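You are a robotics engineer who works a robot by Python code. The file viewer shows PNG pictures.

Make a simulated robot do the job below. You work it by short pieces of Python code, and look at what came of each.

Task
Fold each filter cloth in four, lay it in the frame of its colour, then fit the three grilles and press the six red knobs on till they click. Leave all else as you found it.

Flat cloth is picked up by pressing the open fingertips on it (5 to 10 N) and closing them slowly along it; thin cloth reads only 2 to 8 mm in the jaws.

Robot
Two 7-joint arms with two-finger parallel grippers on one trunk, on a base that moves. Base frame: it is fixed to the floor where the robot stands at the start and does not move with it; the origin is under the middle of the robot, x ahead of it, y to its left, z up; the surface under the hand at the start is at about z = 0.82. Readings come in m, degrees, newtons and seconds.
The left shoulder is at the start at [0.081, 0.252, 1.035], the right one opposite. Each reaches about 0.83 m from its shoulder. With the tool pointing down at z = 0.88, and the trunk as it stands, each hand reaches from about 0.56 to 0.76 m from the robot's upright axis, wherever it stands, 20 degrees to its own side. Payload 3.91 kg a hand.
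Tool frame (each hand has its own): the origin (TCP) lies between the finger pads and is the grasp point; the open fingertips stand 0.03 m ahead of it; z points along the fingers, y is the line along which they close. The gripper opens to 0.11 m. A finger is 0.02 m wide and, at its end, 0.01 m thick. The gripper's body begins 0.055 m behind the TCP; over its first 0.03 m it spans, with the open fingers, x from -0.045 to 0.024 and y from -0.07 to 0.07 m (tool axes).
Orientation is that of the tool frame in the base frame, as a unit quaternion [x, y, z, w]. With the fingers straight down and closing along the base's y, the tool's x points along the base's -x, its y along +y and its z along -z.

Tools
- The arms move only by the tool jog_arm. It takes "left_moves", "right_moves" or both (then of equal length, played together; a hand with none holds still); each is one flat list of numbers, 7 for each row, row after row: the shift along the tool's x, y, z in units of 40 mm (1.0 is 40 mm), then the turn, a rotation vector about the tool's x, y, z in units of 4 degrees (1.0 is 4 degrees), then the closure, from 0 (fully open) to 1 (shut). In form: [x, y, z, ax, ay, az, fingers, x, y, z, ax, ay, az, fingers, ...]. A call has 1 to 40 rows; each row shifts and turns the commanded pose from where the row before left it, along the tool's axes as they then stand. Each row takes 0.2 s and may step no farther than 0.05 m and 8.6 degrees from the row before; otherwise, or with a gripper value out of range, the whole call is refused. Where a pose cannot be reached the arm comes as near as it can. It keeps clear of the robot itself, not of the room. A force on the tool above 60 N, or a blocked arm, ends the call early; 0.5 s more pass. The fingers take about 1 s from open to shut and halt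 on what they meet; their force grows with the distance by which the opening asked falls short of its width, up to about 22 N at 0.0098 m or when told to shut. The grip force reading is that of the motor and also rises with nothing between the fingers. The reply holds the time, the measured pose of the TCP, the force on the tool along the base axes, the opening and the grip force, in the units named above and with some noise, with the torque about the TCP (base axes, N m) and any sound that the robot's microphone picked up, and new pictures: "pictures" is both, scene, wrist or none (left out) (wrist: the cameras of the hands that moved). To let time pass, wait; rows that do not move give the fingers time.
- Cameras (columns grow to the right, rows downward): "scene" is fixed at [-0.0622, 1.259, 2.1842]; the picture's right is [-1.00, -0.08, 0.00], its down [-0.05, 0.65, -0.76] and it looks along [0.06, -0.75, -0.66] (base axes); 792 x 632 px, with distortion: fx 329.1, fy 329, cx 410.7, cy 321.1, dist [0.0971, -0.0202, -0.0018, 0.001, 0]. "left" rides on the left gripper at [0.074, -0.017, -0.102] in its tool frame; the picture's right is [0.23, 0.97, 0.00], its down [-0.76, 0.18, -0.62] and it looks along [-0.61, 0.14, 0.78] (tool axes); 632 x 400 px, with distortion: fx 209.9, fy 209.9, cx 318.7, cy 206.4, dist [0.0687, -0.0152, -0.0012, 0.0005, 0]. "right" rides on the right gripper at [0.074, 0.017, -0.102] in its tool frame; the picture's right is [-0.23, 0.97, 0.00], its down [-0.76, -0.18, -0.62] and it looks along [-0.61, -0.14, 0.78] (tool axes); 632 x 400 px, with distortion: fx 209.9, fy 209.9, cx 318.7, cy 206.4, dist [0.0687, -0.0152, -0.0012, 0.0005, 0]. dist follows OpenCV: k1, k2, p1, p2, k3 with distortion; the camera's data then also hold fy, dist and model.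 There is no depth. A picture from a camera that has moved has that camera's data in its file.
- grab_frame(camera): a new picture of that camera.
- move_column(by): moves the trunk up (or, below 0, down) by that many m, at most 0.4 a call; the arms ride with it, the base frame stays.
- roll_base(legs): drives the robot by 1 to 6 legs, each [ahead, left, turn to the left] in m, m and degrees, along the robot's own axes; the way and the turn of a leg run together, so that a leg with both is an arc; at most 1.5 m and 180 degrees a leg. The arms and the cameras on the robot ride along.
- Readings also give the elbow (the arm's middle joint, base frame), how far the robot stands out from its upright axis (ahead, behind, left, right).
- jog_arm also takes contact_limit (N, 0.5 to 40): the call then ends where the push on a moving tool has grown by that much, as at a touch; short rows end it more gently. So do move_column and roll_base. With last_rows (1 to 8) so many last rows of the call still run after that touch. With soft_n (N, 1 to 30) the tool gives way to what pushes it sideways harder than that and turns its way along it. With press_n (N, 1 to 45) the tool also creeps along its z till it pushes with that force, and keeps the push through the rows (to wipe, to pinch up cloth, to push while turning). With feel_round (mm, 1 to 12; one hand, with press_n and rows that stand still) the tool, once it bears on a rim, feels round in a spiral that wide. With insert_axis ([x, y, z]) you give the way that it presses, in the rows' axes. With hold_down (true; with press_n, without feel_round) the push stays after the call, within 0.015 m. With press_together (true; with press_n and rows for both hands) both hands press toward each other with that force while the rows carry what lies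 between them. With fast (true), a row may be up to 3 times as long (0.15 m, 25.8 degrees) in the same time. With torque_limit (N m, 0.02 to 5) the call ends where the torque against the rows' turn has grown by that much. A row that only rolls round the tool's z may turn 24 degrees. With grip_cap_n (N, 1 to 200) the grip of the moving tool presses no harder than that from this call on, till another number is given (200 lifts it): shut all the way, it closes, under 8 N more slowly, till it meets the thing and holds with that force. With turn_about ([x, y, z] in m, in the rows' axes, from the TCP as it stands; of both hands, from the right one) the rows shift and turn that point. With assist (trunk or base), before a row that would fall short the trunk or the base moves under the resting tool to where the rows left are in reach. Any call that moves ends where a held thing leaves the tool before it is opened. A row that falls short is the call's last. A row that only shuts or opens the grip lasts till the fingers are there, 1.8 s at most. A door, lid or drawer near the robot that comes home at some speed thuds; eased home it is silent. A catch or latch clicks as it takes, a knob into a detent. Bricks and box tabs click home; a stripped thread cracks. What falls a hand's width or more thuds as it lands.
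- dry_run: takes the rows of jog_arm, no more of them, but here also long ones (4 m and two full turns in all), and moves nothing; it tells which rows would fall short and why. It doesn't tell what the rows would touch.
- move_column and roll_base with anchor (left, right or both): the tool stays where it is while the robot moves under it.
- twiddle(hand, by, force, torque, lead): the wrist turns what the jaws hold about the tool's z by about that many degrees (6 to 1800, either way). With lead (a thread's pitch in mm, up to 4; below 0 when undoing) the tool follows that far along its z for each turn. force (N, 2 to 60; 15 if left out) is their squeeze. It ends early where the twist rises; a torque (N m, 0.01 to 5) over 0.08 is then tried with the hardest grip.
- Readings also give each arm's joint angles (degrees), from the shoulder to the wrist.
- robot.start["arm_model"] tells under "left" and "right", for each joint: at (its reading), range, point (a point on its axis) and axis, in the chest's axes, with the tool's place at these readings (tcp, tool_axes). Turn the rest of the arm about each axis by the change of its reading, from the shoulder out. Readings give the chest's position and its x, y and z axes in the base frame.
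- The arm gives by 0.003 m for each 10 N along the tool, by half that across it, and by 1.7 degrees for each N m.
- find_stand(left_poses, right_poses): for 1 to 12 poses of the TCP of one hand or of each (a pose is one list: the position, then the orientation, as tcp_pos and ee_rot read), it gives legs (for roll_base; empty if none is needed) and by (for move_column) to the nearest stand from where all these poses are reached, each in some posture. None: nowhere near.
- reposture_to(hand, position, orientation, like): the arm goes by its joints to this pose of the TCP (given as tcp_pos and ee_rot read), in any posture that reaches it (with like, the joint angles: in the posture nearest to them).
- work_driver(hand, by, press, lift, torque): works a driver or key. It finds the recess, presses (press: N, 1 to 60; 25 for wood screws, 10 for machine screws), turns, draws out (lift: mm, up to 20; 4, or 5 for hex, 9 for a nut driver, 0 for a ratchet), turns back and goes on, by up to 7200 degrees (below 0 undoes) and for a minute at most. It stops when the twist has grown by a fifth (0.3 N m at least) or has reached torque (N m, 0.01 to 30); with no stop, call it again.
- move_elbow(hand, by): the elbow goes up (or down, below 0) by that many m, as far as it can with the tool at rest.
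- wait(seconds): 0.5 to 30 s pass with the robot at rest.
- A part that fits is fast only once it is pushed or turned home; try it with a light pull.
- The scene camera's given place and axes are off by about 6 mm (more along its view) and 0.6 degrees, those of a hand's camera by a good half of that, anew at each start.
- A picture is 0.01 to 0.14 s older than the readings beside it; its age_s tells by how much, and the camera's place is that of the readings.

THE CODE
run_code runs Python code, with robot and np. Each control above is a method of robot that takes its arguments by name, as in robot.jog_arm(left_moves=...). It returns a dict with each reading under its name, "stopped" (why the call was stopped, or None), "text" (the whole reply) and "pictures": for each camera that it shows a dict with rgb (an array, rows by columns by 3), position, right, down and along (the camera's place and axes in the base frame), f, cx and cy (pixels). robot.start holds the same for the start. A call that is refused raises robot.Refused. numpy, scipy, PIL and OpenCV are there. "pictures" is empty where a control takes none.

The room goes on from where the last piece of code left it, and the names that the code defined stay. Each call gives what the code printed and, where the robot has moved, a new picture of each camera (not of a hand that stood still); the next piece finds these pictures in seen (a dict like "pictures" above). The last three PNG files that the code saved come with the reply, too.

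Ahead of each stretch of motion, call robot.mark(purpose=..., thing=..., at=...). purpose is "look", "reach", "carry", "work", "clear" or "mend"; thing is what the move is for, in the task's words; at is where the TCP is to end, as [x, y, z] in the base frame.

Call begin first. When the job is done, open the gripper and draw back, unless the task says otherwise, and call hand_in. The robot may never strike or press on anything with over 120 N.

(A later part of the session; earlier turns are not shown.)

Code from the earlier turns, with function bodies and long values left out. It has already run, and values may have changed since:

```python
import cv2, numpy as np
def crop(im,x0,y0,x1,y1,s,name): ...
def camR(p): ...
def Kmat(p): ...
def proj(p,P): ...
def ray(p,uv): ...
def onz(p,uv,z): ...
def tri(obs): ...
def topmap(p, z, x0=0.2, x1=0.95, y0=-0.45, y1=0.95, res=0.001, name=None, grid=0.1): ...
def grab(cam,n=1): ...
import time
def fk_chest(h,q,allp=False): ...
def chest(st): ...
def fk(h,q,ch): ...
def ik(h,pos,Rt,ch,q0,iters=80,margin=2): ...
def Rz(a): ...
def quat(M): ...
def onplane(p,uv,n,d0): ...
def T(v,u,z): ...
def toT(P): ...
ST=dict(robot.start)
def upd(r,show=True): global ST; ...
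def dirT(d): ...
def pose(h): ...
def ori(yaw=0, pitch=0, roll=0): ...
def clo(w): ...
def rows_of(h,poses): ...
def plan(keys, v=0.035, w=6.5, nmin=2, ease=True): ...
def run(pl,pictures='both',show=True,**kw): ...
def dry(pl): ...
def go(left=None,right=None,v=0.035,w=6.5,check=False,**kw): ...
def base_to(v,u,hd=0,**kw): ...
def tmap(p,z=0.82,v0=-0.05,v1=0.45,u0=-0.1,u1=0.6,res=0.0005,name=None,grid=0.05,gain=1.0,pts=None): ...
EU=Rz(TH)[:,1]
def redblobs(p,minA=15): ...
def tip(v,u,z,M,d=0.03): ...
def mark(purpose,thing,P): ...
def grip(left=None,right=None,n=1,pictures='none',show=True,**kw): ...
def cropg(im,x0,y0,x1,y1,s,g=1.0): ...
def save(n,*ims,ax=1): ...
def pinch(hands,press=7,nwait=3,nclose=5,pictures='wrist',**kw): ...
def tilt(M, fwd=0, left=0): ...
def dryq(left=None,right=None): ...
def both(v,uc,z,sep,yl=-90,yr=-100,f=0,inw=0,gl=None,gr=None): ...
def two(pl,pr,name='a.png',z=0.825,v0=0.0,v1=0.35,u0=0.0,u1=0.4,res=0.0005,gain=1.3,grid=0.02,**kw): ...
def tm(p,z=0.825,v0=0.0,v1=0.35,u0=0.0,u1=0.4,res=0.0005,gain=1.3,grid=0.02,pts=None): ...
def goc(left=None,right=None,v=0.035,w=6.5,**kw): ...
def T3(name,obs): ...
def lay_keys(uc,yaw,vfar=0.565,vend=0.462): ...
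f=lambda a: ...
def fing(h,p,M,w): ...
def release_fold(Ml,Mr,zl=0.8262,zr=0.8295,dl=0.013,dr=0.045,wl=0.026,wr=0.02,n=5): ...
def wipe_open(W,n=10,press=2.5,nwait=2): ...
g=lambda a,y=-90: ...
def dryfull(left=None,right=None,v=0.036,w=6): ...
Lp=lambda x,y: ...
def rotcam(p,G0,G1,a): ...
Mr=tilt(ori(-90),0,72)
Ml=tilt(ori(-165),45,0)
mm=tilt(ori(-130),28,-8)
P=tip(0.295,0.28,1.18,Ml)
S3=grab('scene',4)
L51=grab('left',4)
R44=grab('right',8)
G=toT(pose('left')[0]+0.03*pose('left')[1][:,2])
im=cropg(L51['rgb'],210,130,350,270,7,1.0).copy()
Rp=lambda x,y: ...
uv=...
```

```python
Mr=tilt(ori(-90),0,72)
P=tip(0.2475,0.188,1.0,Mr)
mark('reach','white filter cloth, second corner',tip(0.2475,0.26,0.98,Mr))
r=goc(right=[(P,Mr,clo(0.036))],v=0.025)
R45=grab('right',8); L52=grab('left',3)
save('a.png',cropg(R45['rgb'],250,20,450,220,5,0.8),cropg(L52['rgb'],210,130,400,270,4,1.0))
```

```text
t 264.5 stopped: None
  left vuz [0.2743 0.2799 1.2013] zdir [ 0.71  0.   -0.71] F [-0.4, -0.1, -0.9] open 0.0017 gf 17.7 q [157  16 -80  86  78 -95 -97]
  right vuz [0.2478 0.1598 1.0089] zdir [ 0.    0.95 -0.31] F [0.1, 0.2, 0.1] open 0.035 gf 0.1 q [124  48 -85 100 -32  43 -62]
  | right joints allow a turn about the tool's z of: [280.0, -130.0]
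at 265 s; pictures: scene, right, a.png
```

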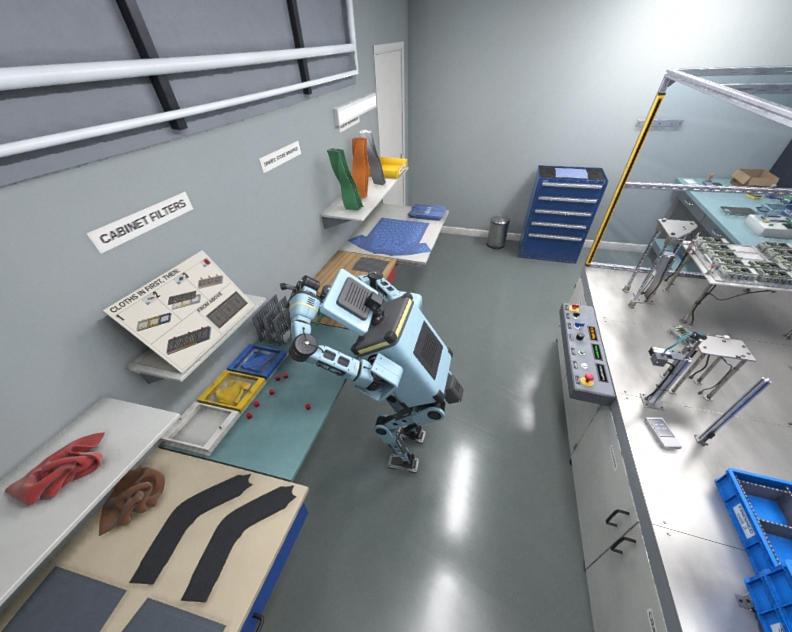

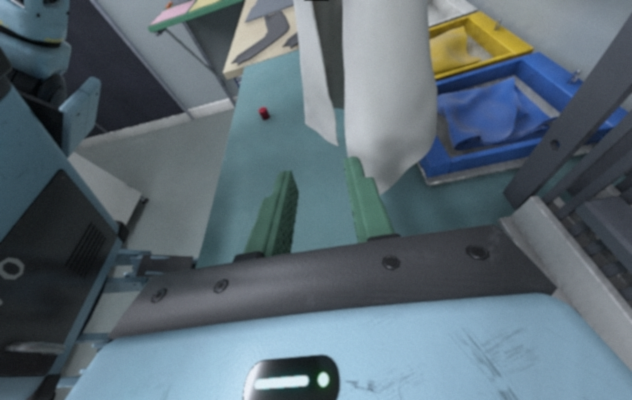

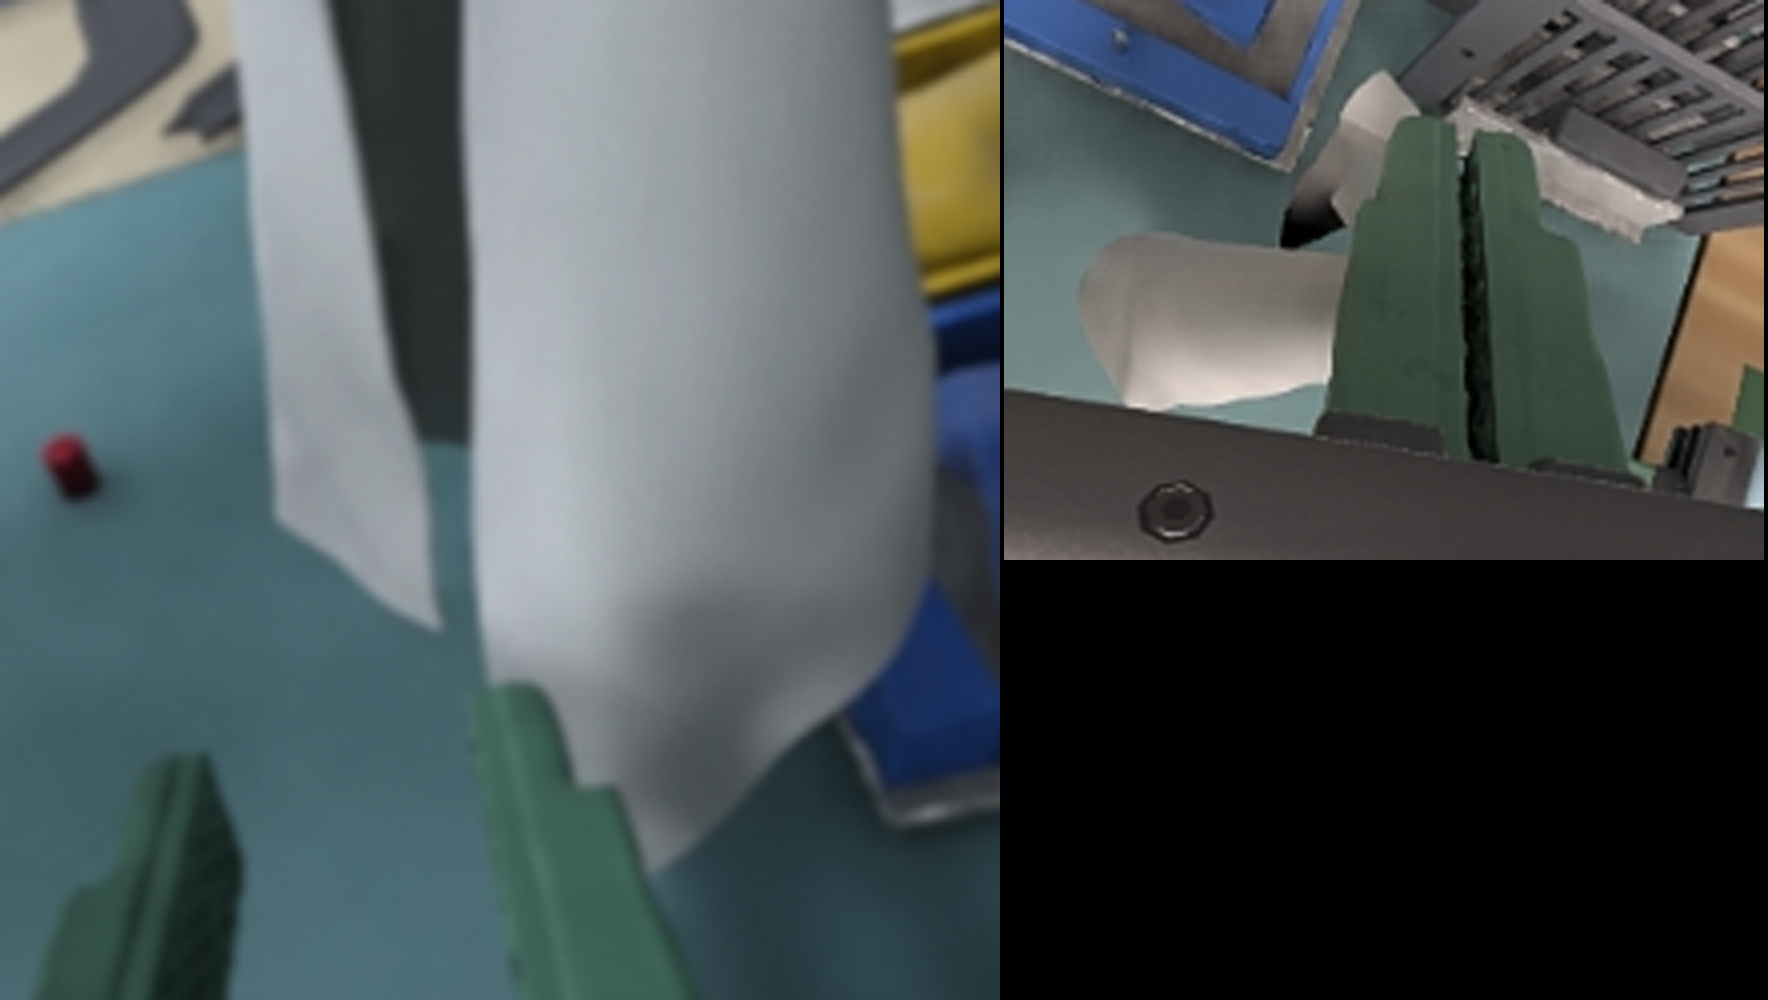

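```python
Rq=lambda x,y:(250+x/5,20+y/5); Rp=lambda x,y:(330+(x-984)/5,y/5)
C2=T3('corner',[(R44,Rp(1272,440)),(R45,Rq(443,632))])
F1=T3('fold',[(R44,Rp(1092,366)),(R45,Rq(275,517))])
c2=toT(C2); print(np.linalg.norm(c2-G))
# pleat's silhouette: planes through both cameras; intersect at z
for z in(0.97,0.99,1.01):
    pts=[]
    for p,uvs in((R44,[Rp(1385,0),Rp(1345,220),Rp(1328,420),Rp(1315,600)]),(R45,[Rq(465,100),Rq(472,400),Rq(478,600),Rq(490,690)])):
        pts.append([toT(x) for x in onz(p,uvs,z)])
    print(z,[np.round(x[:2],3) for x in pts[0]],[np.round(x[:2],3) for x in pts[1]])
print('hem',[np.round(toT(onplane(R45,[Rq(*a)],C2,EU)[0]),3) for a in((443,632),(425,470),(385,300),(345,80))] if 'onplane' in globals() else '')
```

```text
corner [0.2646 0.2567 0.9606] [[np.float64(0.7), np.float64(0.7)], [np.float64(-0.8), np.float64(-0.7)]]
fold [0.2313 0.3055 0.9623] [[np.float64(0.4), np.float64(0.6)], [np.float64(-0.5), np.float64(-0.6)]]
0.2221743677859673
0.97 [array([0.34 , 0.447]), array([0.297, 0.325]), array([0.272, 0.244]), array([0.255, 0.189])] [array([0.299, 0.463]), array([0.281, 0.316]), array([0.273, 0.251]), array([0.272, 0.227])]
0.99 [array([0.319, 0.383]), array([0.282, 0.279]), array([0.261, 0.211]), array([0.246, 0.163])] [array([0.294, 0.409]), array([0.279, 0.283]), array([0.272, 0.227]), array([0.271, 0.206])]
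1.01 [array([0.298, 0.32 ]), array([0.267, 0.234]), array([0.25 , 0.177]), array([0.238, 0.138])] [array([0.289, 0.355]), array([0.276, 0.25 ]), array([0.271, 0.204]), array([0.27 , 0.186])]
hem [array([ 0.267,  1.758, -0.354]), array([ 0.295,  2.445, -0.454]), array([ 0.274,  3.484, -0.566]), array([ 0.274,  6.009, -0.87 ])]
at 265 s; pictures: none, as the robot has not moved
```

```python
Mr=tilt(ori(-90),0,76)
P=tip(0.2530,0.275,0.9735,Mr)
mark('reach','white filter cloth, second corner',P)
r=goc(right=[(tip(0.2425,0.222,0.985,Mr),Mr),(tip(0.2435,0.243,0.980,Mr),Mr),(tip(0.2520,0.2515,0.978,Mr),Mr),(P,Mr)],v=[0.016,0.012,0.008,0.01])
R46=grab('right',6)
save('a.png',cropg(R46['rgb'],250,60,450,260,5,0.8))
```

```text
t 267.0 stopped: None
  left vuz [0.2742 0.2798 1.2013] zdir [ 0.71  0.   -0.71] F [-0.5, 0.0, -0.9] open 0.0017 gf 17.8 q [157  16 -80  86  78 -95 -97]
  right vuz [0.2524 0.2458 0.9807] zdir [-0.    0.97 -0.25] F [0.1, 0.0, 0.4] open 0.035 gf 0.0 q [119  37 -85  96 -34  34 -63]
  | right joints allow a turn about the tool's z of: [300.0, -130.0]
at 267 s; pictures: scene, right, a.png
```

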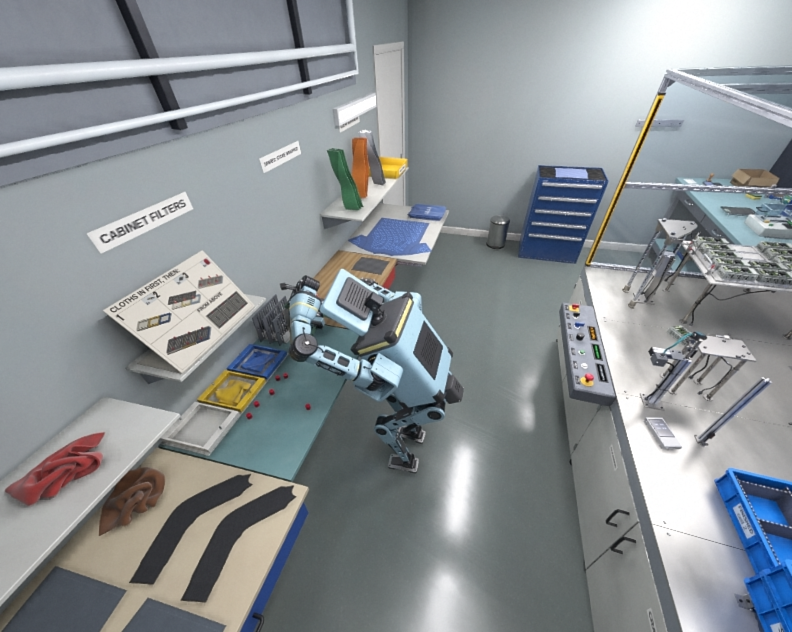

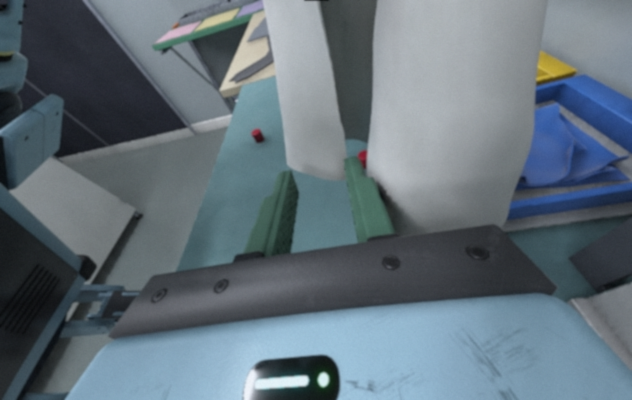

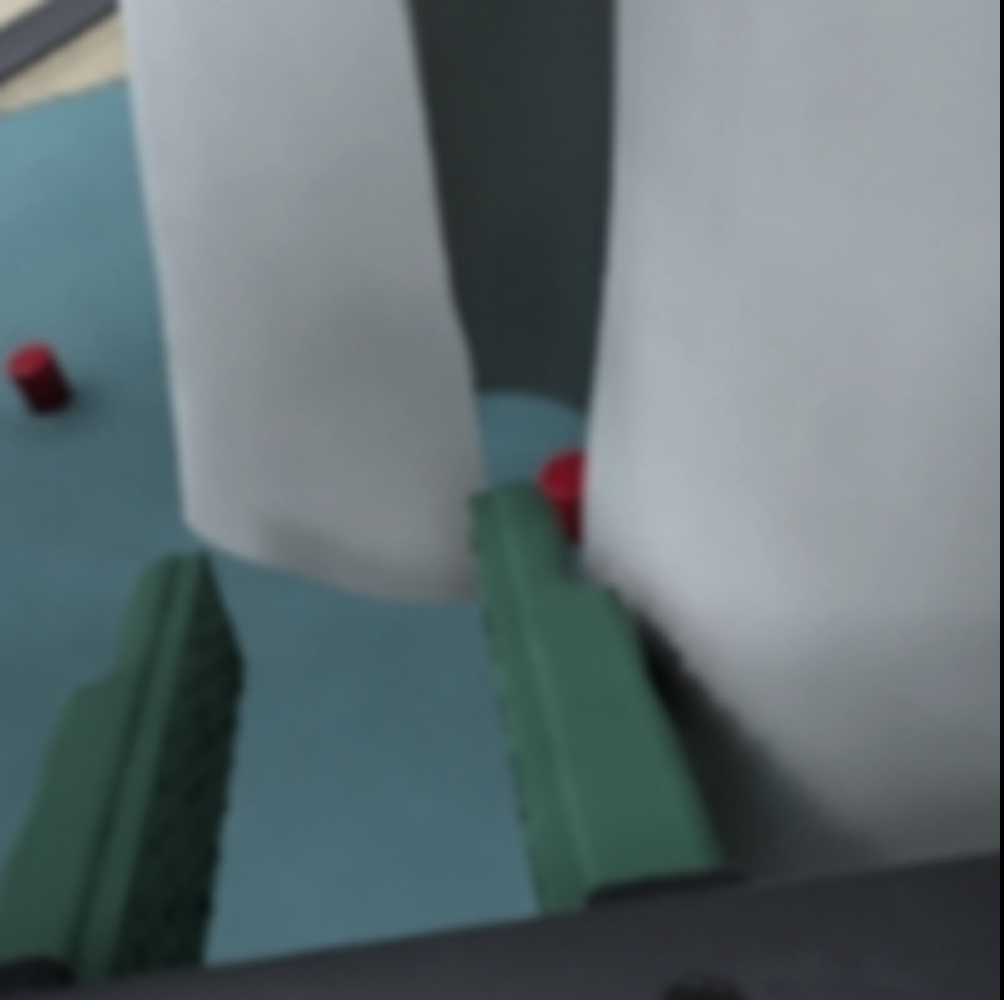

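```python
P=tip(0.2590,0.270,0.9735,Mr)
mark('reach','white filter cloth, second corner',P)
r=goc(right=[(P,Mr,clo(0.05))],v=0.005)
time.sleep(0.8)
R47=grab('right',6); L53=grab('left',3)
save('a.png',cropg(R47['rgb'],250,60,450,260,5,0.8),cropg(L53['rgb'],210,130,400,270,4,1.0))
```

```text
t 268.7 stopped: None
  left vuz [0.2742 0.2798 1.2013] zdir [ 0.71  0.   -0.71] F [-0.3, -0.2, -0.9] open 0.0017 gf 18.1 q [157  16 -80  86  78 -95 -97]
  right vuz [0.2587 0.2409 0.9814] zdir [-0.    0.97 -0.24] F [-0.1, -0.1, 0.3] open 0.051 gf 0.0 q [118  37 -84  95 -34  35 -64]
  | right joints allow a turn about the tool's z of: [300.0, -130.0]
at 269 s; pictures: scene, right, a.png
```

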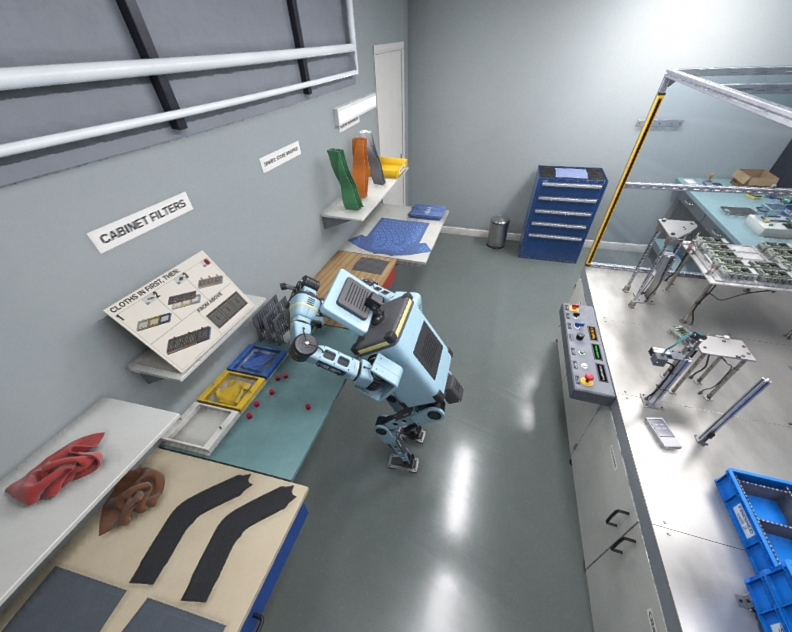

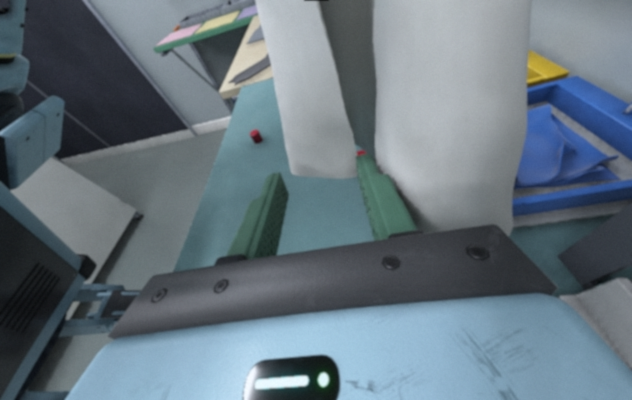

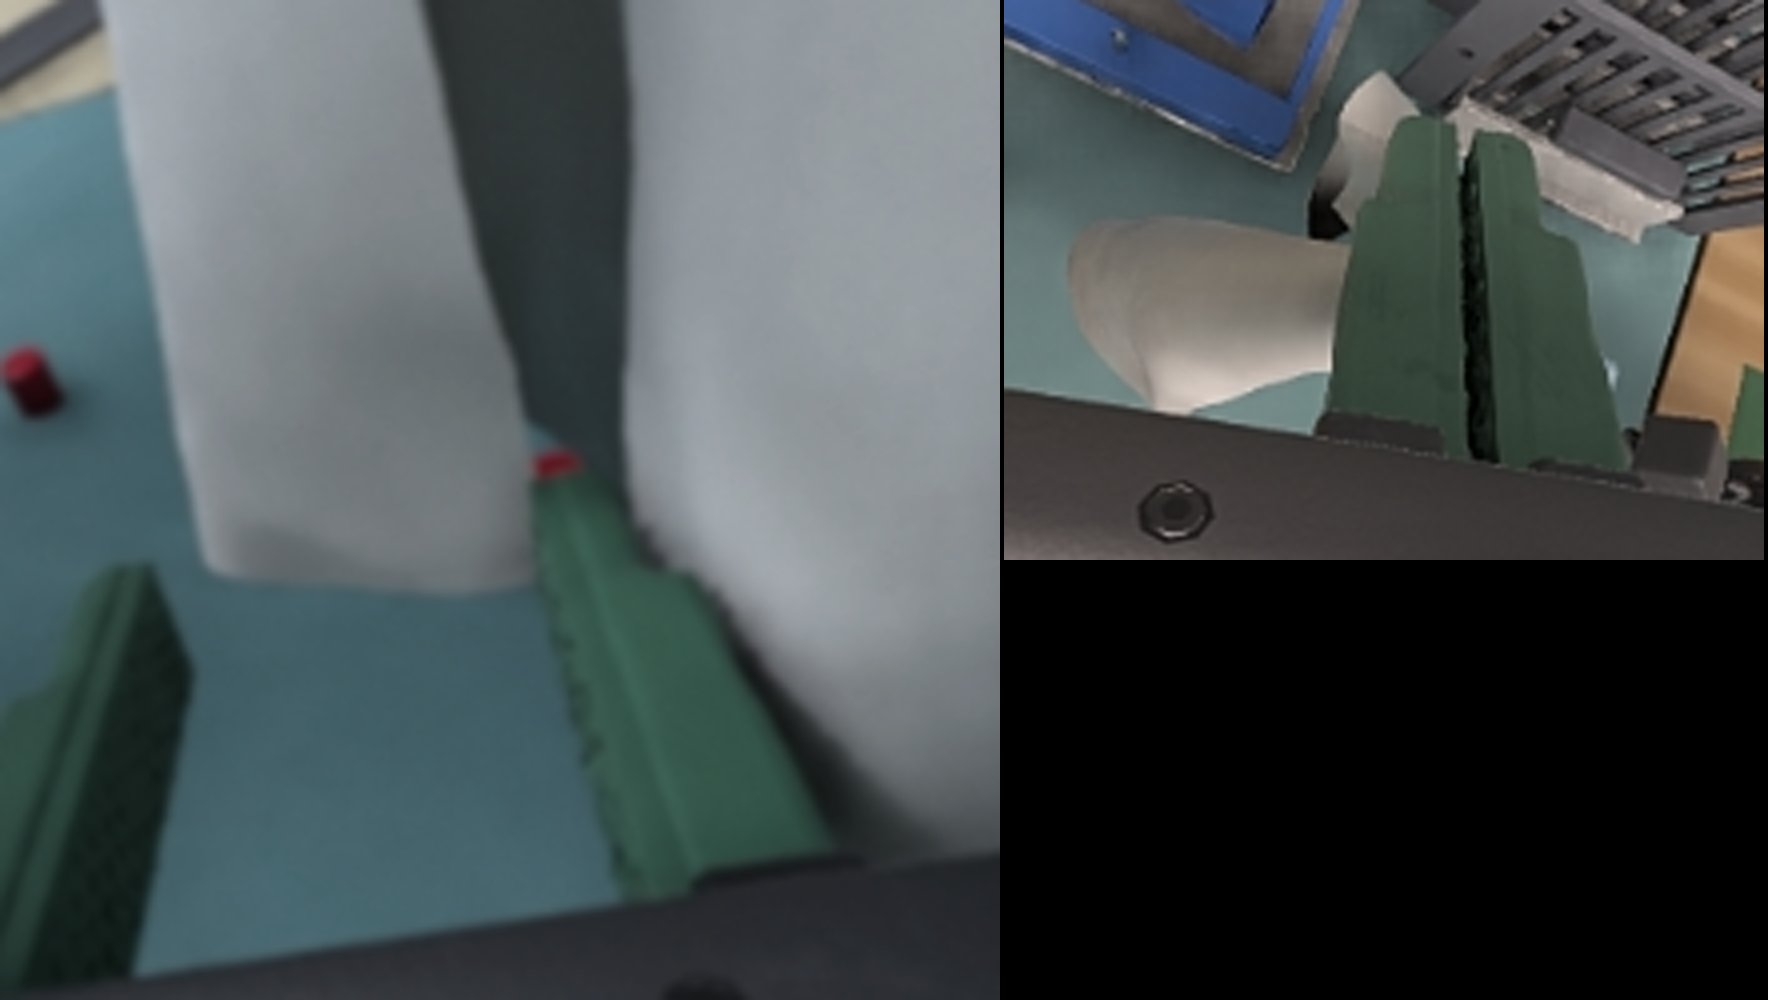

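```python
Rq=lambda x,y:(250+x/5,60+y/5)
for nm,p,c,fo in(('R46',R46,(482,598),(188,520)),('R47',R47,(542,588),(208,570))):
    for z in(0.958,0.962,0.966):
        print(nm,z,toT(onz(p,[Rq(*c)],z)[0]),toT(onz(p,[Rq(*fo)],z)[0]))
p,M=pose('right')
im=cropg(R47['rgb'],250,60,450,260,5,0.8).copy()
for s in(-1,1):
    for b in(-0.01,0.01):
        for a in(0,0.01):
            X=p+0.03*M[:,2]+s*M[:,1]*(0.0255+a)+b*M[:,0]; q=proj(R47,X)
            cv2.circle(im,(int((q[0]-250)*5),int((q[1]-60)*5)),4,(255,0,0),-1)
            if s==1 and a==0: print(toT(X))
save('a.png',im)
```

```text
R46 0.958 [0.2711 0.2773 0.958 ] [0.2228 0.3096 0.958 ]
R46 0.962 [0.271  0.2734 0.962 ] [0.2243 0.3046 0.962 ]
R46 0.966 [0.271  0.2696 0.966 ] [0.2259 0.2997 0.966 ]
R47 0.958 [0.2866 0.2735 0.958 ] [0.2328 0.2926 0.958 ]
R47 0.962 [0.2862 0.2696 0.962 ] [0.2342 0.2881 0.962 ]
R47 0.966 [0.2859 0.2658 0.966 ] [0.2357 0.2836 0.966 ]
[0.2842 0.2676 0.9645]
[0.2842 0.2724 0.984 ]
at 269 s; pictures: a.png
```

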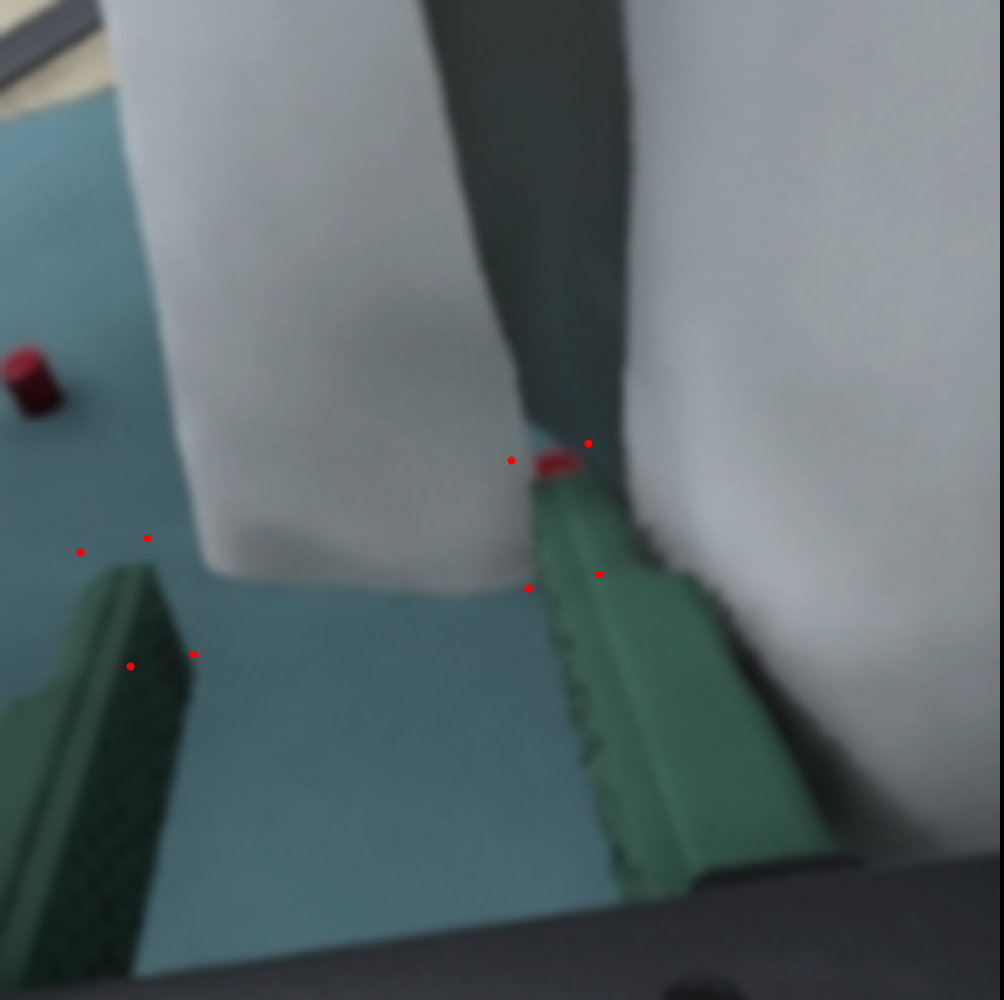

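```python
def edge(im,y,x0,x1,sign):
    g=cv2.GaussianBlur(im.astype(float).mean(2),(0,0),0.8)[y,x0:x1+1]; d=np.diff(g)*sign; i=int(np.argmax(d))
    a,b,c=d[max(i-1,0)],d[i],d[min(i+1,len(d)-1)]
    return x0+i+0.5+0.5*(a-c)/(a-2*b+c)
h44=[(edge(R44['rgb'],y,384,398,-1),y) for y in range(4,84,4)]
p44=[(edge(R44['rgb'],y,394,415,1),y) for y in range(4,70,4)]
h45=[(edge(R45['rgb'],y,308,340,-1),y) for y in range(6,108,4)]
p45=[(edge(R45['rgb'],y,336,350,1),y) for y in range(6,108,4)]
def curve(pa,A,pb,B):
    out=[]
    for a in A:
        best=min(((np.abs(np.array(tri([(pa,a),(pb,b)])[1])).sum(),b) for b in B),key=lambda x:x[0])
        out.append((toT(tri([(pa,a),(pb,best[1])])[0]),round(best[0],1)))
    return out
def dens(A):
    A=np.array(A); y=np.arange(A[0,1],A[-1,1],1.0); return list(zip(np.interp(y,A[:,1],A[:,0]),y))
for x in curve(R44,h44[::3],R45,dens(h45)): print('hem',x)
for x in curve(R44,p44[::3],R45,dens(p45)): print('pleat',x)
print([np.round(toT(R45['position']+ray(R45,a)[0]*0.16),3) for a in h45[::5]])
print([np.round(toT(R45['position']+ray(R45,a)[0]*0.16),3) for a in p45[::5]])
```

```text
hem (array([0.2649, 0.265 , 1.0284]), np.float64(0.0))
hem (array([0.2646, 0.2647, 1.0206]), np.float64(0.3))
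hem (array([0.2646, 0.265 , 1.0122]), np.float64(0.6))
hem (array([0.2657, 0.2648, 1.0026]), np.float64(0.2))
hem (array([0.2674, 0.2742, 0.991 ]), np.float64(8.4))
hem (array([0.2686, 0.2875, 0.9779]), np.float64(19.3))
hem (array([0.2688, 0.295 , 0.9672]), np.float64(29.8))
pleat (array([0.2793, 0.2643, 1.025 ]), np.float64(0.2))
pleat (array([0.2786, 0.2633, 1.0175]), np.float64(0.0))
pleat (array([0.2775, 0.2626, 1.0094]), np.float64(0.4))
pleat (array([0.2762, 0.2605, 1.0013]), np.float64(0.1))
pleat (array([0.2782, 0.2735, 0.9884]), np.float64(8.5))
pleat (array([0.2804, 0.2854, 0.9758]), np.float64(19.7))
[array([0.265, 0.24 , 1.071]), array([0.265, 0.238, 1.063]), array([0.265, 0.235, 1.055]), array([0.265, 0.232, 1.046]), array([0.265, 0.227, 1.036]), array([0.266, 0.221, 1.026])]
[array([0.28 , 0.239, 1.068]), array([0.279, 0.236, 1.06 ]), array([0.277, 0.234, 1.052]), array([0.277, 0.23 , 1.043]), array([0.275, 0.225, 1.034]), array([0.273, 0.22 , 1.024])]
at 269 s; pictures: none, as the robot has not moved
```

```python
Mr=tilt(ori(-90),0,78)
P=tip(0.2675-0.0175,0.247,1.04,Mr)
mark('mend','white filter cloth, second corner',P)
r=goc(right=[(tip(0.254,0.250,0.985,Mr),Mr,clo(0.042)),(P,Mr,clo(0.036))],v=[0.012,0.02])
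time.sleep(1.5)
R48=grab('right',6)
save('a.png',cropg(R48['rgb'],250,60,450,260,5,0.8))
```

```text
t 271.0 stopped: None
  left vuz [0.2742 0.2797 1.2013] zdir [ 0.71  0.   -0.71] F [-0.5, -0.2, -1.0] open 0.0017 gf 17.8 q [157  16 -80  85  78 -95 -98]
  right vuz [0.2506 0.2176 1.0457] zdir [ 0.    0.98 -0.2 ] F [0.2, 0.1, -0.2] open 0.035 gf 0.1 q [124  41 -82  97 -30  37 -59]
  | right joints allow a turn about the tool's z of: [290.0, -130.0]
at 273 s; pictures: scene, right, a.png
```

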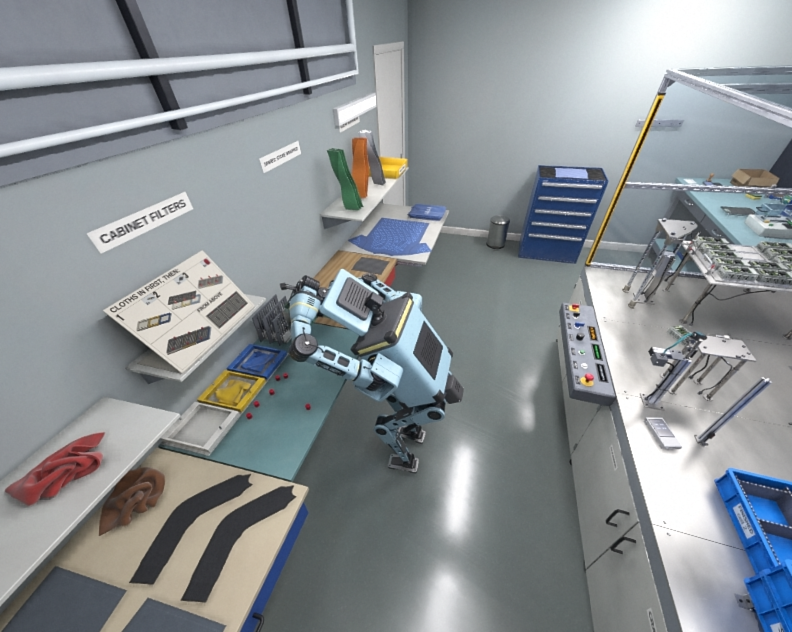

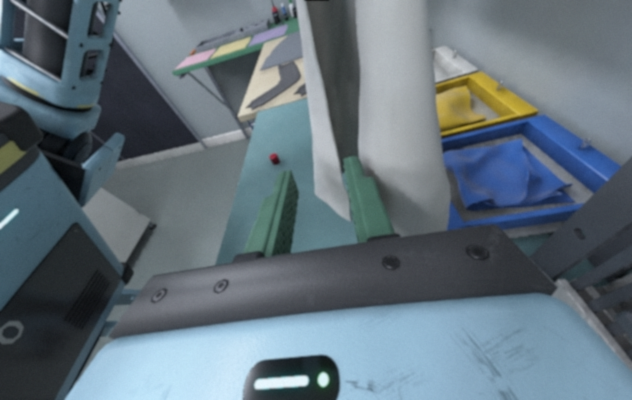

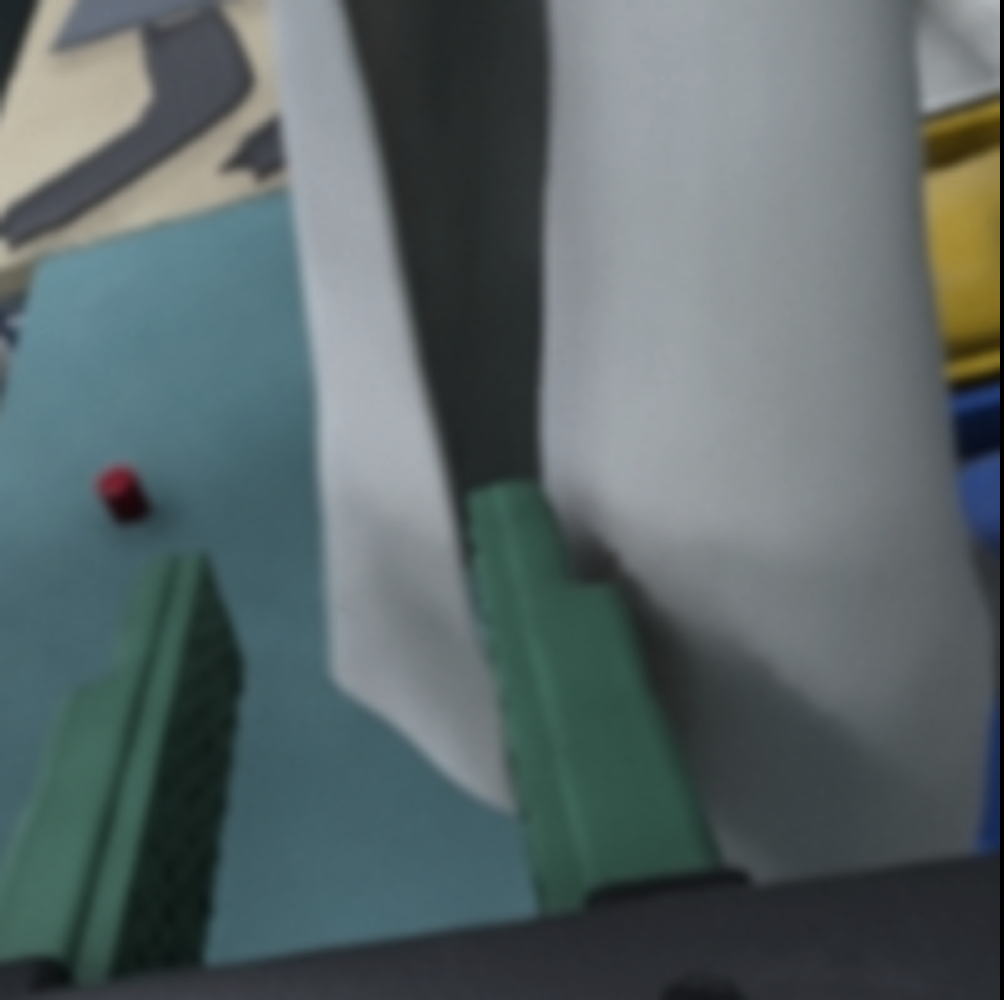

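```python
P=tip(0.2565,0.288,1.02,Mr)
mark('reach','white filter cloth, second corner',P)
r=goc(right=[(tip(0.2512,0.284,1.036,Mr),Mr,clo(0.036)),(P,Mr,clo(0.016))],v=[0.012,0.005])
time.sleep(0.5)
R49=grab('right',6)
save('a.png',cropg(R49['rgb'],250,60,450,260,5,0.8))
```

```text
t 275.0 stopped: None
  left vuz [0.2742 0.2797 1.2013] zdir [ 0.71  0.   -0.71] F [-0.5, -0.2, -0.7] open 0.0017 gf 17.7 q [157  16 -80  85  78 -95 -98]
  right vuz [0.2566 0.2587 1.0261] zdir [-0.    0.98 -0.21] F [0.1, -0.1, 0.6] open 0.015 gf 0.1 q [123  34 -84  94 -33  34 -59]
  | right joints allow a turn about the tool's z of: [300.0, -130.0]
at 276 s; pictures: scene, right, a.png
```

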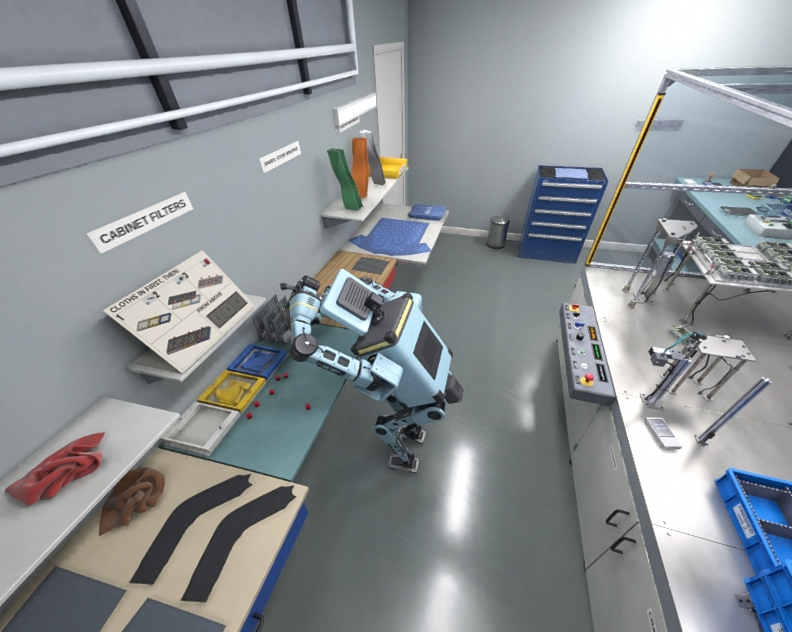

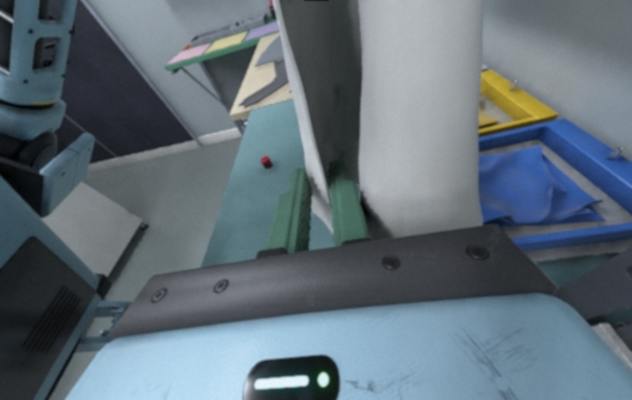

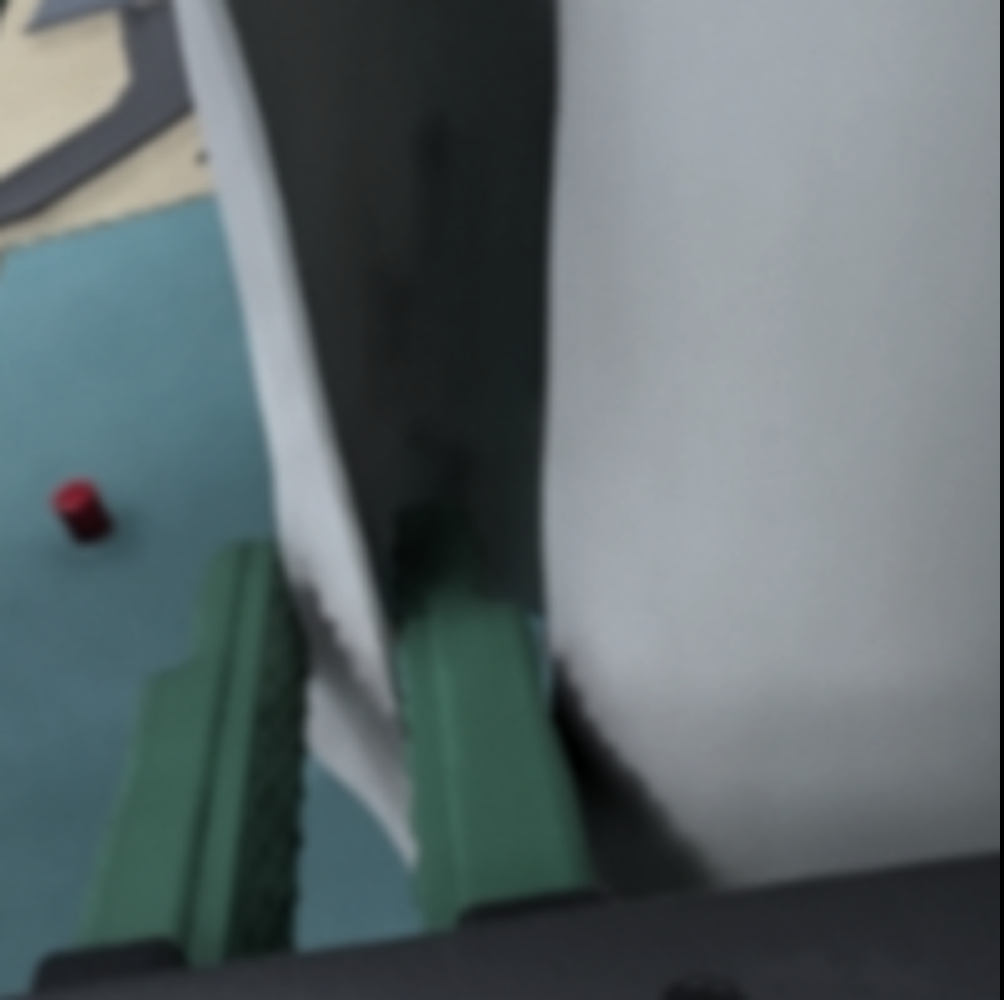

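```python
P=tip(0.2535,0.277,0.976,Mr)
mark('reach','white filter cloth, second corner',P)
r=goc(right=[(P,Mr,clo(0.012))],v=0.012)
R50=grab('right',6)
save('a.png',cropg(R50['rgb'],250,60,450,260,5,0.8))
```

```text
t 278.0 stopped: None
  left vuz [0.2742 0.2797 1.2013] zdir [ 0.71  0.   -0.71] F [-0.4, -0.4, -1.0] open 0.0017 gf 18.0 q [157  16 -80  85  78 -95 -98]
  right vuz [0.2534 0.2479 0.9826] zdir [-0.    0.98 -0.21] F [0.4, 0.2, 0.3] open 0.0105 gf 0.0 q [118  37 -84  96 -32  33 -65]
  | right joints allow a turn about the tool's z of: [300.0, -130.0]
at 278 s; pictures: scene, right, a.png
```

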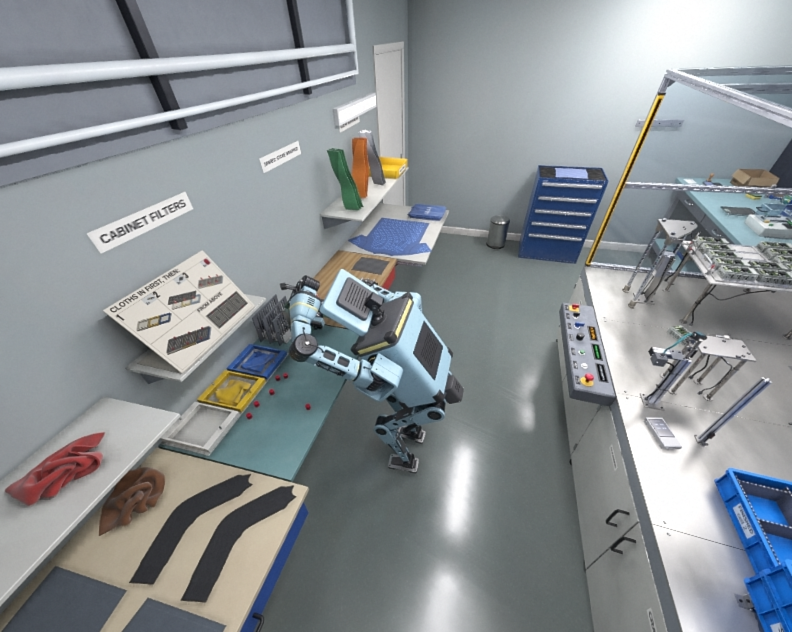

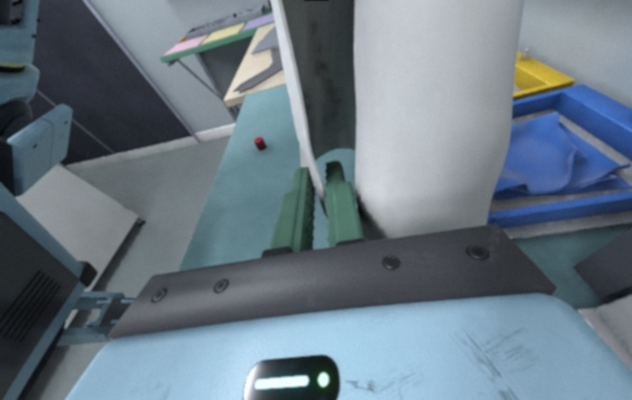

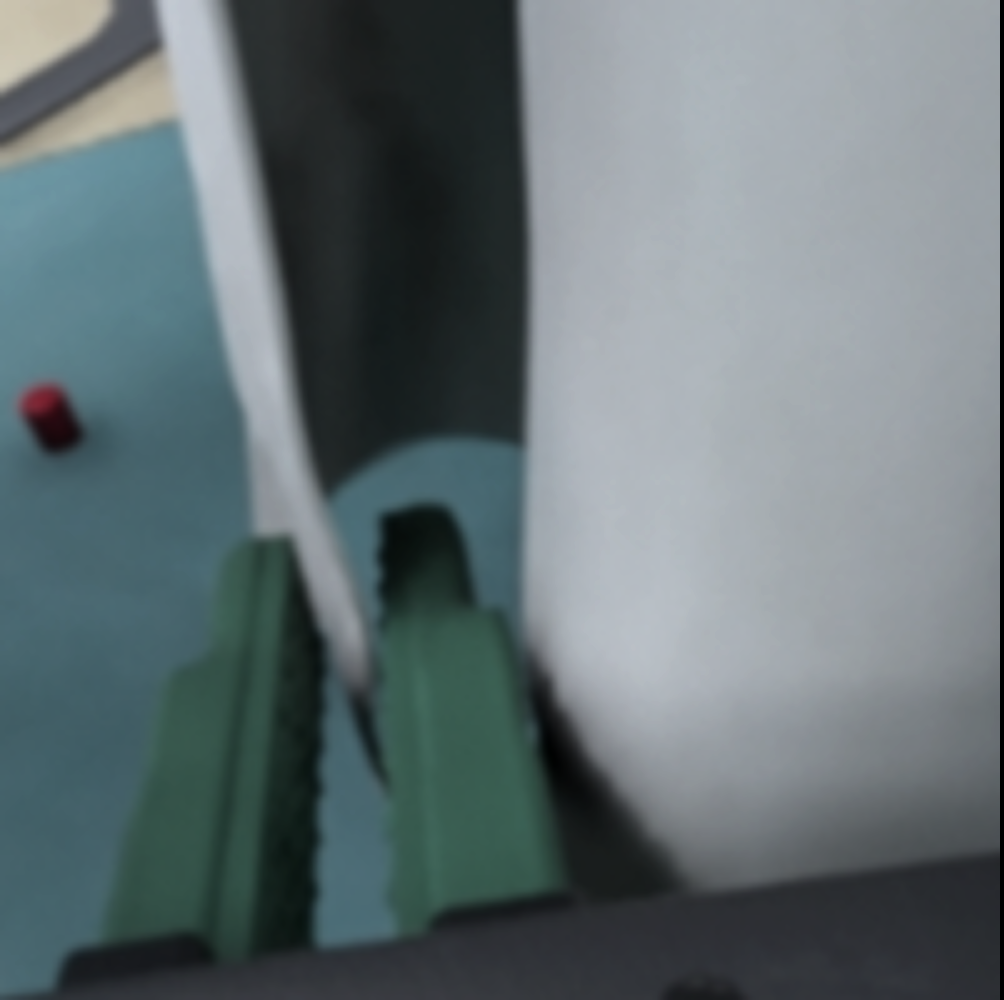

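```python
mark('reach','white filter cloth, second corner',tip(0.2535,0.272,0.977,Mr))
r=goc(right=[(tip(0.2535,0.272,0.977,Mr),Mr,clo(0.011))],v=0.01,show=False,pictures='none')
r=grip(right=1.0)
a1=tilt(ori(-140),32,-3); a2=tilt(ori(-112),15,-9); a3=tilt(ori(-90),0,-12)
b1=tilt(ori(-90),0,62); b2=tilt(ori(-90),0,38); b3=tilt(ori(-90),0,12)
Lk=[(tip(0.275,0.29,1.172,a1),a1),(tip(0.24,0.30,1.145,a2),a2),(tip(0.2,0.302,1.10,a3),a3)]
Rk2=[(tip(0.24,0.195,0.998,b1),b1),(tip(0.22,0.128,1.047,b2),b2),(tip(0.2,0.10,1.10,b3),b3)]
pl=plan({'left':Lk,'right':Rk2},0.024,6)
print([round(float(np.linalg.norm(a[0]+0.03*a[1][:,2]-b[0]-0.03*b[1][:,2])),3) for a,b in zip(pl['left'],pl['right'])])
if ST['right_opening']>0.0004:
    mark('work','white filter cloth, spread it',Rk2[-1][0])
    r=goc(left=Lk,right=Rk2,v=0.024,w=6)
    time.sleep(1)
L54=grab('left',2);R51=grab('right',4);S4=grab('scene',4)
save('a.png',np.rot90(cropg(L54['rgb'],220,0,420,250,3,1.0),2),np.rot90(cropg(R51['rgb'],220,0,420,250,3,1.0),2),cropg(S4['rgb'],270,280,370,390,7))
```

```text
t 284.6 stopped: None
  left vuz [0.2742 0.2797 1.2013] zdir [ 0.71  0.   -0.71] F [-0.6, -0.5, -1.1] open 0.0017 gf 17.6 q [157  16 -80  85  78 -95 -98]
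  right vuz [0.2541 0.2422 0.9834] zdir [-0.    0.98 -0.2 ] F [-0.1, -0.1, 0.3] open 0.0024 gf 2.7 q [118  37 -84  96 -31  34 -66]
  | right joints allow a turn about the tool's z of: [300.0, -130.0]
[0.206, 0.204, 0.203, 0.202, 0.201, 0.201, 0.201, 0.201, 0.201, 0.201, 0.2, 0.198, 0.198, 0.198, 0.2, 0.201, 0.202]
t 288.3 stopped: None
  left vuz [0.2006 0.3093 1.1291] zdir [-0.   -0.2  -0.98] F [-0.2, -0.4, -0.5] open 0.0017 gf 18.1 q [ 145   21  -71   82  113 -107  -21]
  right vuz [0.1991 0.094  1.1293] zdir [ 0.    0.21 -0.98] F [-0.3, 0.0, 0.1] open 0.0024 gf 2.6 q [159  34 -92  88 -54  98 -29]
  | left joints allow a turn about the tool's z of: [150.0, -200.0]
  | right joints allow a turn about the tool's z of: [200.0, -150.0]
at 290 s; pictures: scene, right, left, a.png
```

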